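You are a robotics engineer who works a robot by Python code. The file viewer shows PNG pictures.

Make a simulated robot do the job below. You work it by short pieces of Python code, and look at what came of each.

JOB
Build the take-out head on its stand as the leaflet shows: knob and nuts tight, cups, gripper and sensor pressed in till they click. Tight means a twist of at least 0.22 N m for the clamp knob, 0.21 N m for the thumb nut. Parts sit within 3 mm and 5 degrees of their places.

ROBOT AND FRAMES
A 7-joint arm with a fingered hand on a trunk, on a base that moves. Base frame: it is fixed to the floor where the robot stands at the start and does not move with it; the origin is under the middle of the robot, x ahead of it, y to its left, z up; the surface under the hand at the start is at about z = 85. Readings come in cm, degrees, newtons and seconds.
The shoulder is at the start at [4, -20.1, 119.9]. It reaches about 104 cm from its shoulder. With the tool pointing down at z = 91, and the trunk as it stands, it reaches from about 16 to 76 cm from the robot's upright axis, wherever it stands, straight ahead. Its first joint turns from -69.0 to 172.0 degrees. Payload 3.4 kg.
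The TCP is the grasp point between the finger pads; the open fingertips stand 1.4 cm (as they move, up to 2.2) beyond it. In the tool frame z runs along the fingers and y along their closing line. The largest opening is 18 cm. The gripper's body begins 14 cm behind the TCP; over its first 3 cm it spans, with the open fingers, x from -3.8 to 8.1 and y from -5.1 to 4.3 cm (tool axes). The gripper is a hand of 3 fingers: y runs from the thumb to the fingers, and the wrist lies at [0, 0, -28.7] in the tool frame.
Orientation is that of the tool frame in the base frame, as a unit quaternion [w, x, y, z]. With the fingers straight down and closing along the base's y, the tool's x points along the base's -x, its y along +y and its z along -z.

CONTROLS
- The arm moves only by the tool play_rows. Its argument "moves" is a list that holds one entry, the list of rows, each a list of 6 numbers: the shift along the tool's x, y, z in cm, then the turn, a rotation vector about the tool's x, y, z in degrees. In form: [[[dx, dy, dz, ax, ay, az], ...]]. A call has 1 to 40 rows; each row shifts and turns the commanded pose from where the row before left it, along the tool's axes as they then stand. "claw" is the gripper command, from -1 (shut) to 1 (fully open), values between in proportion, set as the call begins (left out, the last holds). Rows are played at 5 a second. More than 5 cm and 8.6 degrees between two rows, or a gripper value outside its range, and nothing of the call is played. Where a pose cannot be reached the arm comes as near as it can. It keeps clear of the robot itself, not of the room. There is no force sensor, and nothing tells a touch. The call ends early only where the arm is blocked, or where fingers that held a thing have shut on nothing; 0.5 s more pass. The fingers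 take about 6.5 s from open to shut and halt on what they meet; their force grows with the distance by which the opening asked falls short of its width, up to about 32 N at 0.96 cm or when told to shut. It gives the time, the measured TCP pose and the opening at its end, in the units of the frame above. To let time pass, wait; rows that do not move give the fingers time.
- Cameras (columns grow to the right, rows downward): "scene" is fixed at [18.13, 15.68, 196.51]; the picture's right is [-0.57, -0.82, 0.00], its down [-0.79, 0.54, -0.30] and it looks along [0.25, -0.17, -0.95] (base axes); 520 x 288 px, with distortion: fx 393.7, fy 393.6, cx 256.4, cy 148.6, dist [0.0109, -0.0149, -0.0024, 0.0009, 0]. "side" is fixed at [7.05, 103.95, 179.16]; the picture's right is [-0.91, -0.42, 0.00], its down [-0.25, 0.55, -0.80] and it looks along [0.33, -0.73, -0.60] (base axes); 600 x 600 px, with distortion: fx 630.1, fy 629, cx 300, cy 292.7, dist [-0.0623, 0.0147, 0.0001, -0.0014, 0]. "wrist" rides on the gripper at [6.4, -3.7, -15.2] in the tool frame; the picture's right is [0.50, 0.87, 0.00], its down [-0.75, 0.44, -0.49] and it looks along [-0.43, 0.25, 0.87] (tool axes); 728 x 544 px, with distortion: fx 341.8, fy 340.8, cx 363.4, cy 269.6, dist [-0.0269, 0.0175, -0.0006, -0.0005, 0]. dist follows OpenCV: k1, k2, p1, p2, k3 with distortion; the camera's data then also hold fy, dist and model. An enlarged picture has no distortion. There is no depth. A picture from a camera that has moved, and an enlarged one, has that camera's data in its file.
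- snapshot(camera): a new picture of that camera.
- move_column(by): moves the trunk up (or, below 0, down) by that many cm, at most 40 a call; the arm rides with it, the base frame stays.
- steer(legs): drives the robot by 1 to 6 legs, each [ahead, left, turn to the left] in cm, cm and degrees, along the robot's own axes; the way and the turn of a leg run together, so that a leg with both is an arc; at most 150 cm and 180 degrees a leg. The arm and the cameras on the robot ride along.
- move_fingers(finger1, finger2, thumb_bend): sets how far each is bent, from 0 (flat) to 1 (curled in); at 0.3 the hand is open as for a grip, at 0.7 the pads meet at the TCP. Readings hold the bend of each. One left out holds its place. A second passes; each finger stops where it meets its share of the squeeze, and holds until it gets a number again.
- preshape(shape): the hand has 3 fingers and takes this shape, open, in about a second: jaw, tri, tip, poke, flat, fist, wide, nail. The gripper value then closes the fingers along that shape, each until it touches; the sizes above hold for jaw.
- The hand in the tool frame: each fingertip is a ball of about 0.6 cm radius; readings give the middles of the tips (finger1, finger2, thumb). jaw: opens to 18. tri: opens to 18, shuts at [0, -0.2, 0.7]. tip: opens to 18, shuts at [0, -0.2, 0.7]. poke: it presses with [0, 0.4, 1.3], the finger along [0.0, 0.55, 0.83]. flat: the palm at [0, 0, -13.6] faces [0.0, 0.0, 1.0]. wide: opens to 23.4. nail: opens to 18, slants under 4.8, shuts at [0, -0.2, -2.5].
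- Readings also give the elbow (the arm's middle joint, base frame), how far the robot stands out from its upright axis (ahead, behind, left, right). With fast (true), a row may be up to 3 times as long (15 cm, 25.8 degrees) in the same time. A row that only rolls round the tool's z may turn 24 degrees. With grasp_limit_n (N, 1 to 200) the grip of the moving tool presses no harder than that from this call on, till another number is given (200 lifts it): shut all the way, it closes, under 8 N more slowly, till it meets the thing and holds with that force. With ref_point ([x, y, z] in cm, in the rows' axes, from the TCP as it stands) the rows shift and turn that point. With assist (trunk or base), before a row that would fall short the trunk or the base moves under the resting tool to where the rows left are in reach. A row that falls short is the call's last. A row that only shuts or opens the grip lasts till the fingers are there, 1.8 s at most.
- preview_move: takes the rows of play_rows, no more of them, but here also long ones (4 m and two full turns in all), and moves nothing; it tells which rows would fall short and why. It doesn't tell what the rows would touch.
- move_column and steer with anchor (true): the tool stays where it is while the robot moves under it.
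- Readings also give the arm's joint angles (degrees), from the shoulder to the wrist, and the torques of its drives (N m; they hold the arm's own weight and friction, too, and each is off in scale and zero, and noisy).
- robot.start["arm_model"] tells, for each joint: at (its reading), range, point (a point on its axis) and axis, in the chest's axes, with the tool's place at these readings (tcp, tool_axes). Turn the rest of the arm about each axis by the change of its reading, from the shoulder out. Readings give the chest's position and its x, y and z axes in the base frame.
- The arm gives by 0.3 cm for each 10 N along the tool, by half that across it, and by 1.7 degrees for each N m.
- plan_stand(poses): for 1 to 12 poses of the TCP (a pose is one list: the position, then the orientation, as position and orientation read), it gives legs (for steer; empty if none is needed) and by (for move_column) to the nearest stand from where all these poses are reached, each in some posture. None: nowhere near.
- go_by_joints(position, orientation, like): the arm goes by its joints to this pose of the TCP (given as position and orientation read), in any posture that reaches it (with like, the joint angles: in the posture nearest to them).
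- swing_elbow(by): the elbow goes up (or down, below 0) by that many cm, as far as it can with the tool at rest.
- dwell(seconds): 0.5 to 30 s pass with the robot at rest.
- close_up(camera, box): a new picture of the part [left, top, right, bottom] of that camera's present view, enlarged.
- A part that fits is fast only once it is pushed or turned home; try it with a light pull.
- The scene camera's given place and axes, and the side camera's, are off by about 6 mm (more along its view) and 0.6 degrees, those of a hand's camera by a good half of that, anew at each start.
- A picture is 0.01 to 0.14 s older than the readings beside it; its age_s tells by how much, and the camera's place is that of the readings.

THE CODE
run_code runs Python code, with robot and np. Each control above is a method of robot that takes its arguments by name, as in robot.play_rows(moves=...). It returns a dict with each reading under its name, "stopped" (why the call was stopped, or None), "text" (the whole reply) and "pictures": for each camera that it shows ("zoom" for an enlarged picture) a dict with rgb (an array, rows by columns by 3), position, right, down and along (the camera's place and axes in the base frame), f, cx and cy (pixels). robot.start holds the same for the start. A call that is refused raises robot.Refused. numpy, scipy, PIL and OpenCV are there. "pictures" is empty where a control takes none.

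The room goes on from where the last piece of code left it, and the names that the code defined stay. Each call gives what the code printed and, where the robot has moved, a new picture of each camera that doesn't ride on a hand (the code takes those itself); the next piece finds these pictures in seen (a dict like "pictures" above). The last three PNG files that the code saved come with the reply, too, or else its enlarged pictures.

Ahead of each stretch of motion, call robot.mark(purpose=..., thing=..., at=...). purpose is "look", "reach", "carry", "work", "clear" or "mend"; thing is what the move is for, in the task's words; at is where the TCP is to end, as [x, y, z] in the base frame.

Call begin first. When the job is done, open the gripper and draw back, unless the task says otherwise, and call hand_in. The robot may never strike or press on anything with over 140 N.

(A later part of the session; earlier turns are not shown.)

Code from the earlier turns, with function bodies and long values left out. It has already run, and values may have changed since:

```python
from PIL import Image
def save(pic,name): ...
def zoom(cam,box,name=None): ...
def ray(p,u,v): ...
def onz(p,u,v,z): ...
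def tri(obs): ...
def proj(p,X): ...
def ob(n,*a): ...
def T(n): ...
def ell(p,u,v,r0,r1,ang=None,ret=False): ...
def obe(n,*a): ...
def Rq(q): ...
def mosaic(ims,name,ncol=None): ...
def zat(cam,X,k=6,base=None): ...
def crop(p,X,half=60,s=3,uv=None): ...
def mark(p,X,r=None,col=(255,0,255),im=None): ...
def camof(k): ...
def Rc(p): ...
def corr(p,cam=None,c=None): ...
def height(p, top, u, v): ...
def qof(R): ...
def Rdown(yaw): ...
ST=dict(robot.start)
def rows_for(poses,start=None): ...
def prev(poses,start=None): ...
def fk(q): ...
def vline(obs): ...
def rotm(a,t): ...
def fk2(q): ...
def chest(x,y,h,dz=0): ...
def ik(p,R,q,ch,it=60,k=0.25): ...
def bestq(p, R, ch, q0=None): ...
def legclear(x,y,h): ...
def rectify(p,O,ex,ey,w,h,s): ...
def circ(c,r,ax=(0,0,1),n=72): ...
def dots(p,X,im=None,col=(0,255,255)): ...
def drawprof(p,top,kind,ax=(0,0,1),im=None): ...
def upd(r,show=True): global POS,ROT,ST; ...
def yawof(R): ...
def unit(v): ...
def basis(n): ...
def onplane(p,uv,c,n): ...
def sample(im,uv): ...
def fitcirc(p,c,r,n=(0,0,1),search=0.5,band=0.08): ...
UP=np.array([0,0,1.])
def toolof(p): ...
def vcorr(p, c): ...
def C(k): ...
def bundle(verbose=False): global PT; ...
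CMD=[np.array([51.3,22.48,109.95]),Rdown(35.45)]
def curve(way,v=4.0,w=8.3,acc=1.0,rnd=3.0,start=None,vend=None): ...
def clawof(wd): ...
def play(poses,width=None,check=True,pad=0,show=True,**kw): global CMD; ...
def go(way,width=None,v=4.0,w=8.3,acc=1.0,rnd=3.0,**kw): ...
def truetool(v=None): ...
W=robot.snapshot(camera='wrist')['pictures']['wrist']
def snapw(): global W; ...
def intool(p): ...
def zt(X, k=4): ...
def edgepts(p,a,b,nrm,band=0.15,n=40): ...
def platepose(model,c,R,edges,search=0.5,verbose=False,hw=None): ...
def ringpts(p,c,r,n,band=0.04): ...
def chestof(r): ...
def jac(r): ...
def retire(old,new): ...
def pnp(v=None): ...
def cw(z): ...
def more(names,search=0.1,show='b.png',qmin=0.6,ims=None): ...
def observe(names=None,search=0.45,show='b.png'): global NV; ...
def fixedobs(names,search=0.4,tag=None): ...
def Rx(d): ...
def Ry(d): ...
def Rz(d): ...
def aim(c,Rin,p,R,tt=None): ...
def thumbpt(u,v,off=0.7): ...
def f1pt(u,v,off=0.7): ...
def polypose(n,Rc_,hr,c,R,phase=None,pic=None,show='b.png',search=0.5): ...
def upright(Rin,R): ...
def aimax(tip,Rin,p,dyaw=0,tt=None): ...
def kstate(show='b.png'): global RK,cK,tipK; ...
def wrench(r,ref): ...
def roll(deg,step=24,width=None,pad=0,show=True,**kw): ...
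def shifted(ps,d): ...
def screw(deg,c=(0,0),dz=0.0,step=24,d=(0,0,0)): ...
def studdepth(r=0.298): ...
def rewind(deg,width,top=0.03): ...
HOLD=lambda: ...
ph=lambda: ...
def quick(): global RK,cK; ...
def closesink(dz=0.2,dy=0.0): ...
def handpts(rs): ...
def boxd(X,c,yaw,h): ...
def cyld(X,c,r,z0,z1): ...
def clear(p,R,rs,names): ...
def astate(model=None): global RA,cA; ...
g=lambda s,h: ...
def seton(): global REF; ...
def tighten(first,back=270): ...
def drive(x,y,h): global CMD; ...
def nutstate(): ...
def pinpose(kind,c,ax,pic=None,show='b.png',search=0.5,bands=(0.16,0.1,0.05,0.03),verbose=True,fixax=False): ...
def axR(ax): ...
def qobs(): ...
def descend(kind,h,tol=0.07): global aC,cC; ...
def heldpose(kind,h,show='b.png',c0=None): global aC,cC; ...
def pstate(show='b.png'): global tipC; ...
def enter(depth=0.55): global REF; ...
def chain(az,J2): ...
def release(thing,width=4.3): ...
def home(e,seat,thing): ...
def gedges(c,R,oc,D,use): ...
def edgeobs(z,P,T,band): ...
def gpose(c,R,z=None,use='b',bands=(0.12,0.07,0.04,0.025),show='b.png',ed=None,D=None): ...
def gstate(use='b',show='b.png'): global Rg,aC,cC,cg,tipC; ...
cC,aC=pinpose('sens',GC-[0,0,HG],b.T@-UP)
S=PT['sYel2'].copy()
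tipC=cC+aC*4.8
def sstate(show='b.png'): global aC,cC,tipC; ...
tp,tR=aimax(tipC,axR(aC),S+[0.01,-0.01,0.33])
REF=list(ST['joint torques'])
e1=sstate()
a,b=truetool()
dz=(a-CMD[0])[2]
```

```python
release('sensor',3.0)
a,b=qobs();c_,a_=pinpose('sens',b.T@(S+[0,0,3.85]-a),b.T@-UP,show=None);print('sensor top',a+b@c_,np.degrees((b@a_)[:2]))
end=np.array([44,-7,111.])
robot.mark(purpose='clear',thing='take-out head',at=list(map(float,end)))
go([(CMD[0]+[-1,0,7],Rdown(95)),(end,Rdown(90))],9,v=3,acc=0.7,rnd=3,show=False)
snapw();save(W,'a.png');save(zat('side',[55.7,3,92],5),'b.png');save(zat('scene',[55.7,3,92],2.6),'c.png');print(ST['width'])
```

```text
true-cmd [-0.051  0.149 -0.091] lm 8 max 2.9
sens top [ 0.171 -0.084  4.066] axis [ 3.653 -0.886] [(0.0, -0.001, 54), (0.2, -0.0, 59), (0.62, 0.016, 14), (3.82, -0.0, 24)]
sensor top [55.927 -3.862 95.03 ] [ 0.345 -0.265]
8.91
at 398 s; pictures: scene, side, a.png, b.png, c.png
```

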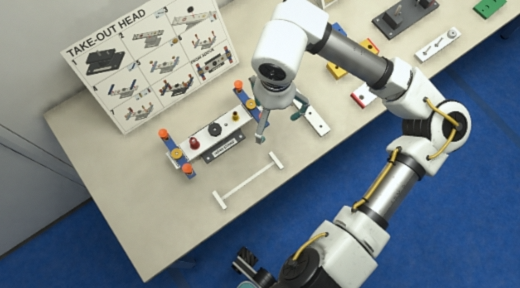

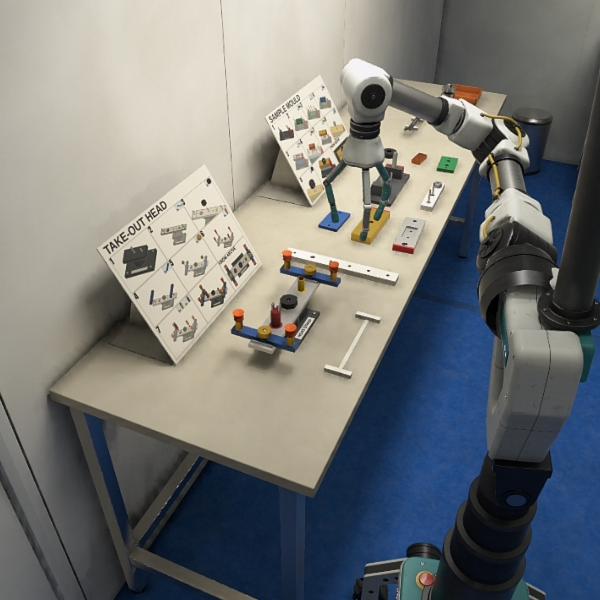

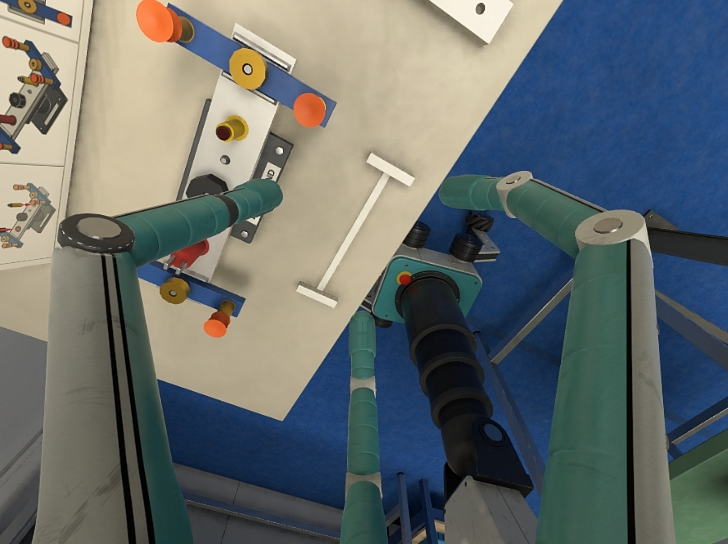

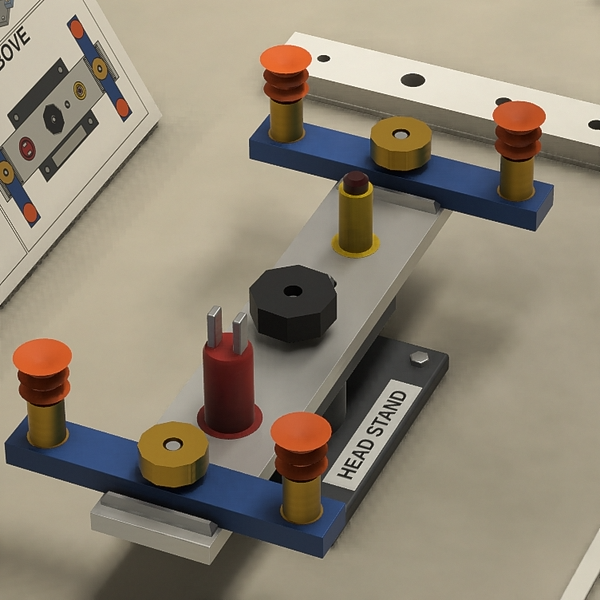

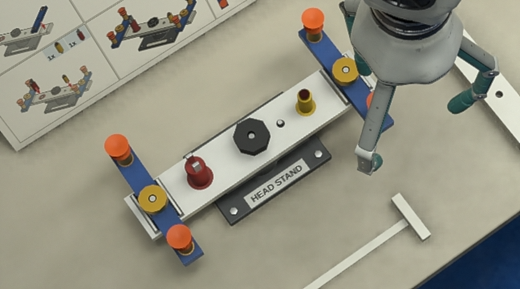

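```python
s0=robot.start['pictures']['side']['rgb'];s1=robot.snapshot(camera='side')['pictures']['side']['rgb']
Image.fromarray(np.hstack([s0[50:450,80:530],s1[50:450,80:530]])).resize((1575,700)).save('a.png')
ims=[zat('side',PT[k]+[0,0,h],16)['rgb'] for k,h in (('lA2',1.6),('studL2',-1.2),('lB2',1.6),('rA2',1.6),('studR2',-1.2),('rB2',1.6))]
Image.fromarray(np.vstack([np.hstack(ims[:3]),np.hstack(ims[3:])])).resize((1350,900)).save('b.png')
z=robot.close_up(camera='side',box=[85,160,290,365]);save(z['pictures']['zoom'],'c.png')
```

```text
at 398 s; pictures: a.png, b.png, c.png
```

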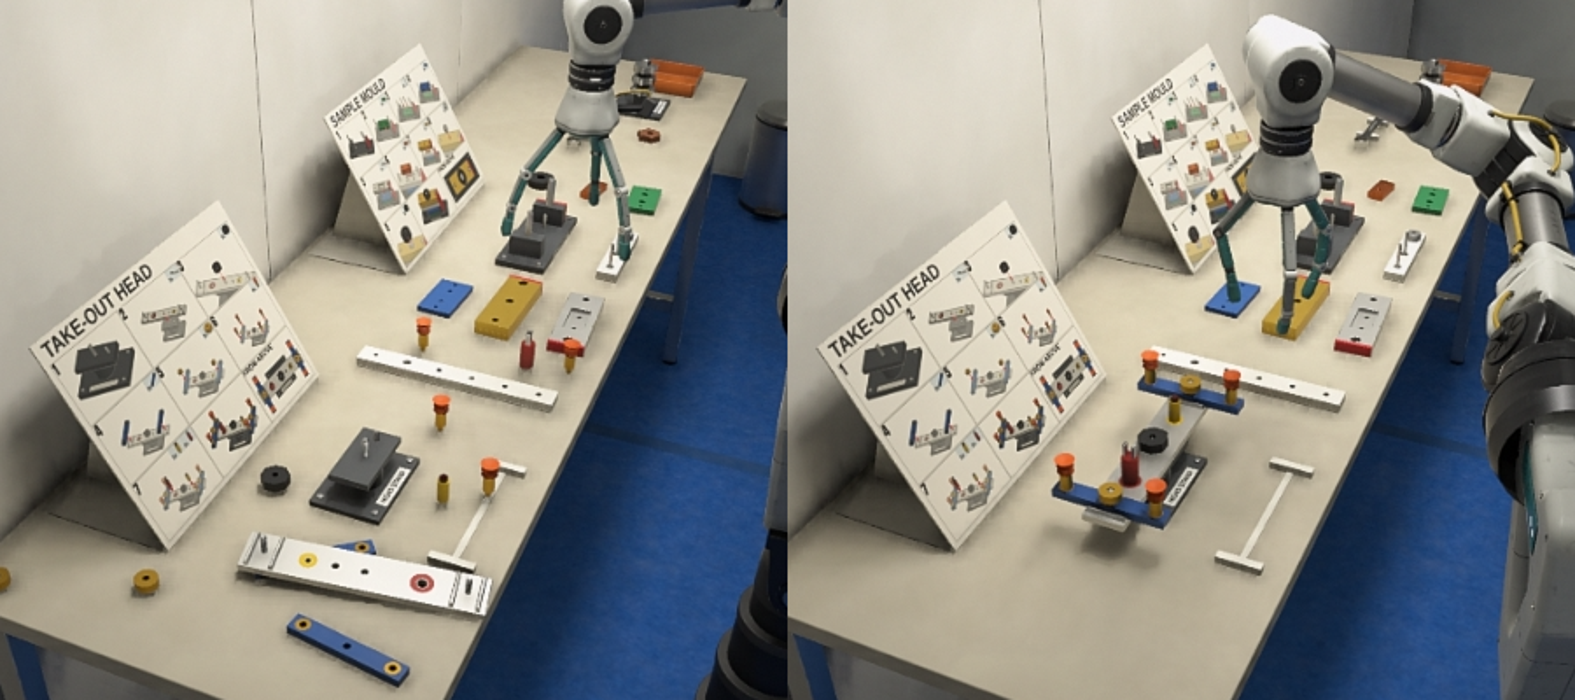

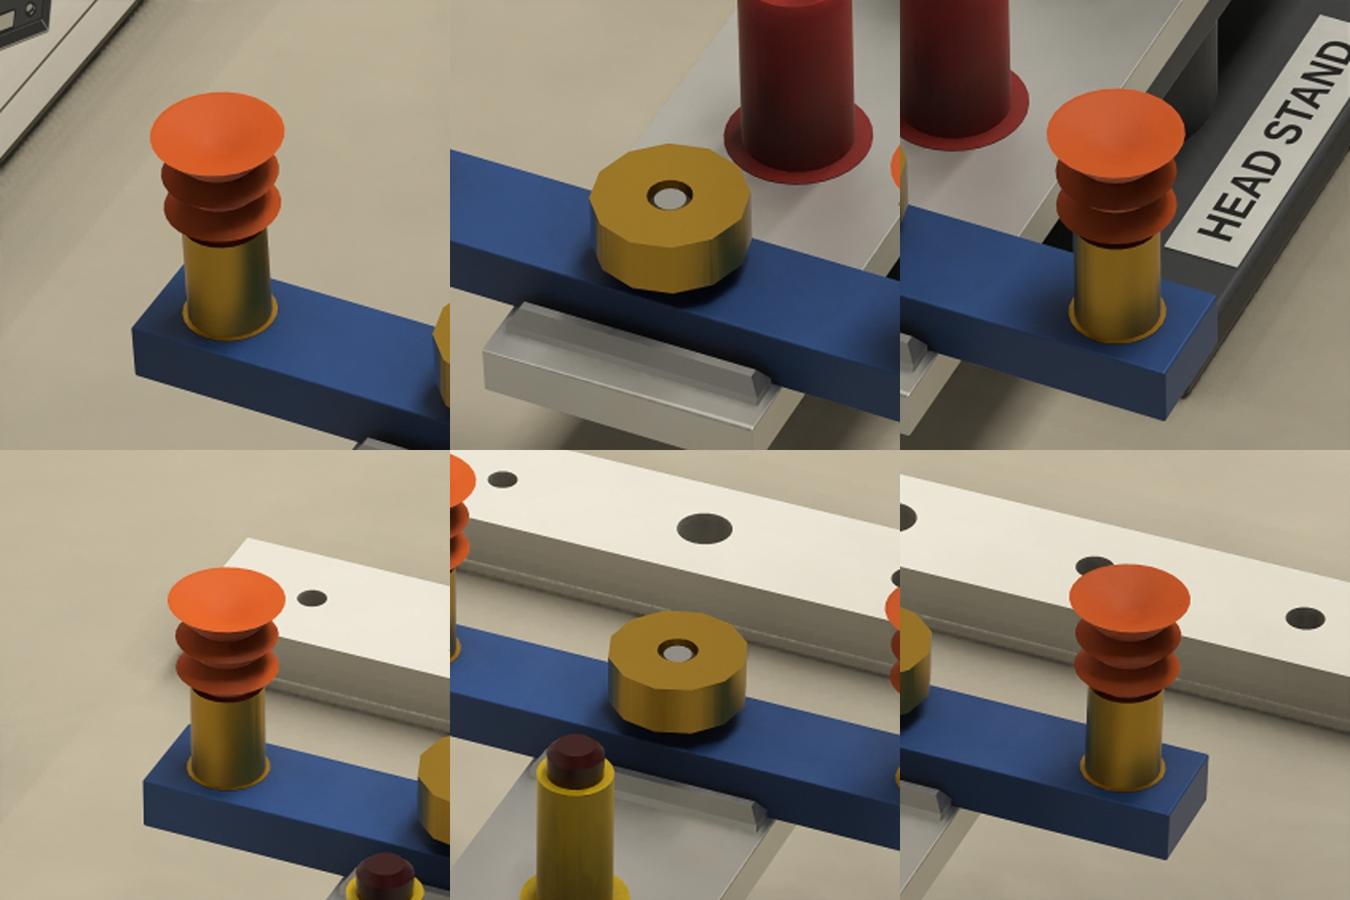

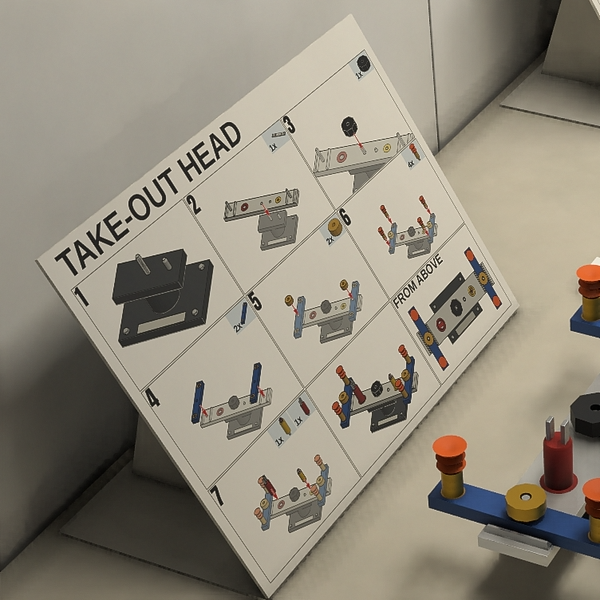

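Request:
hand_in()

```text
Handed in.
```

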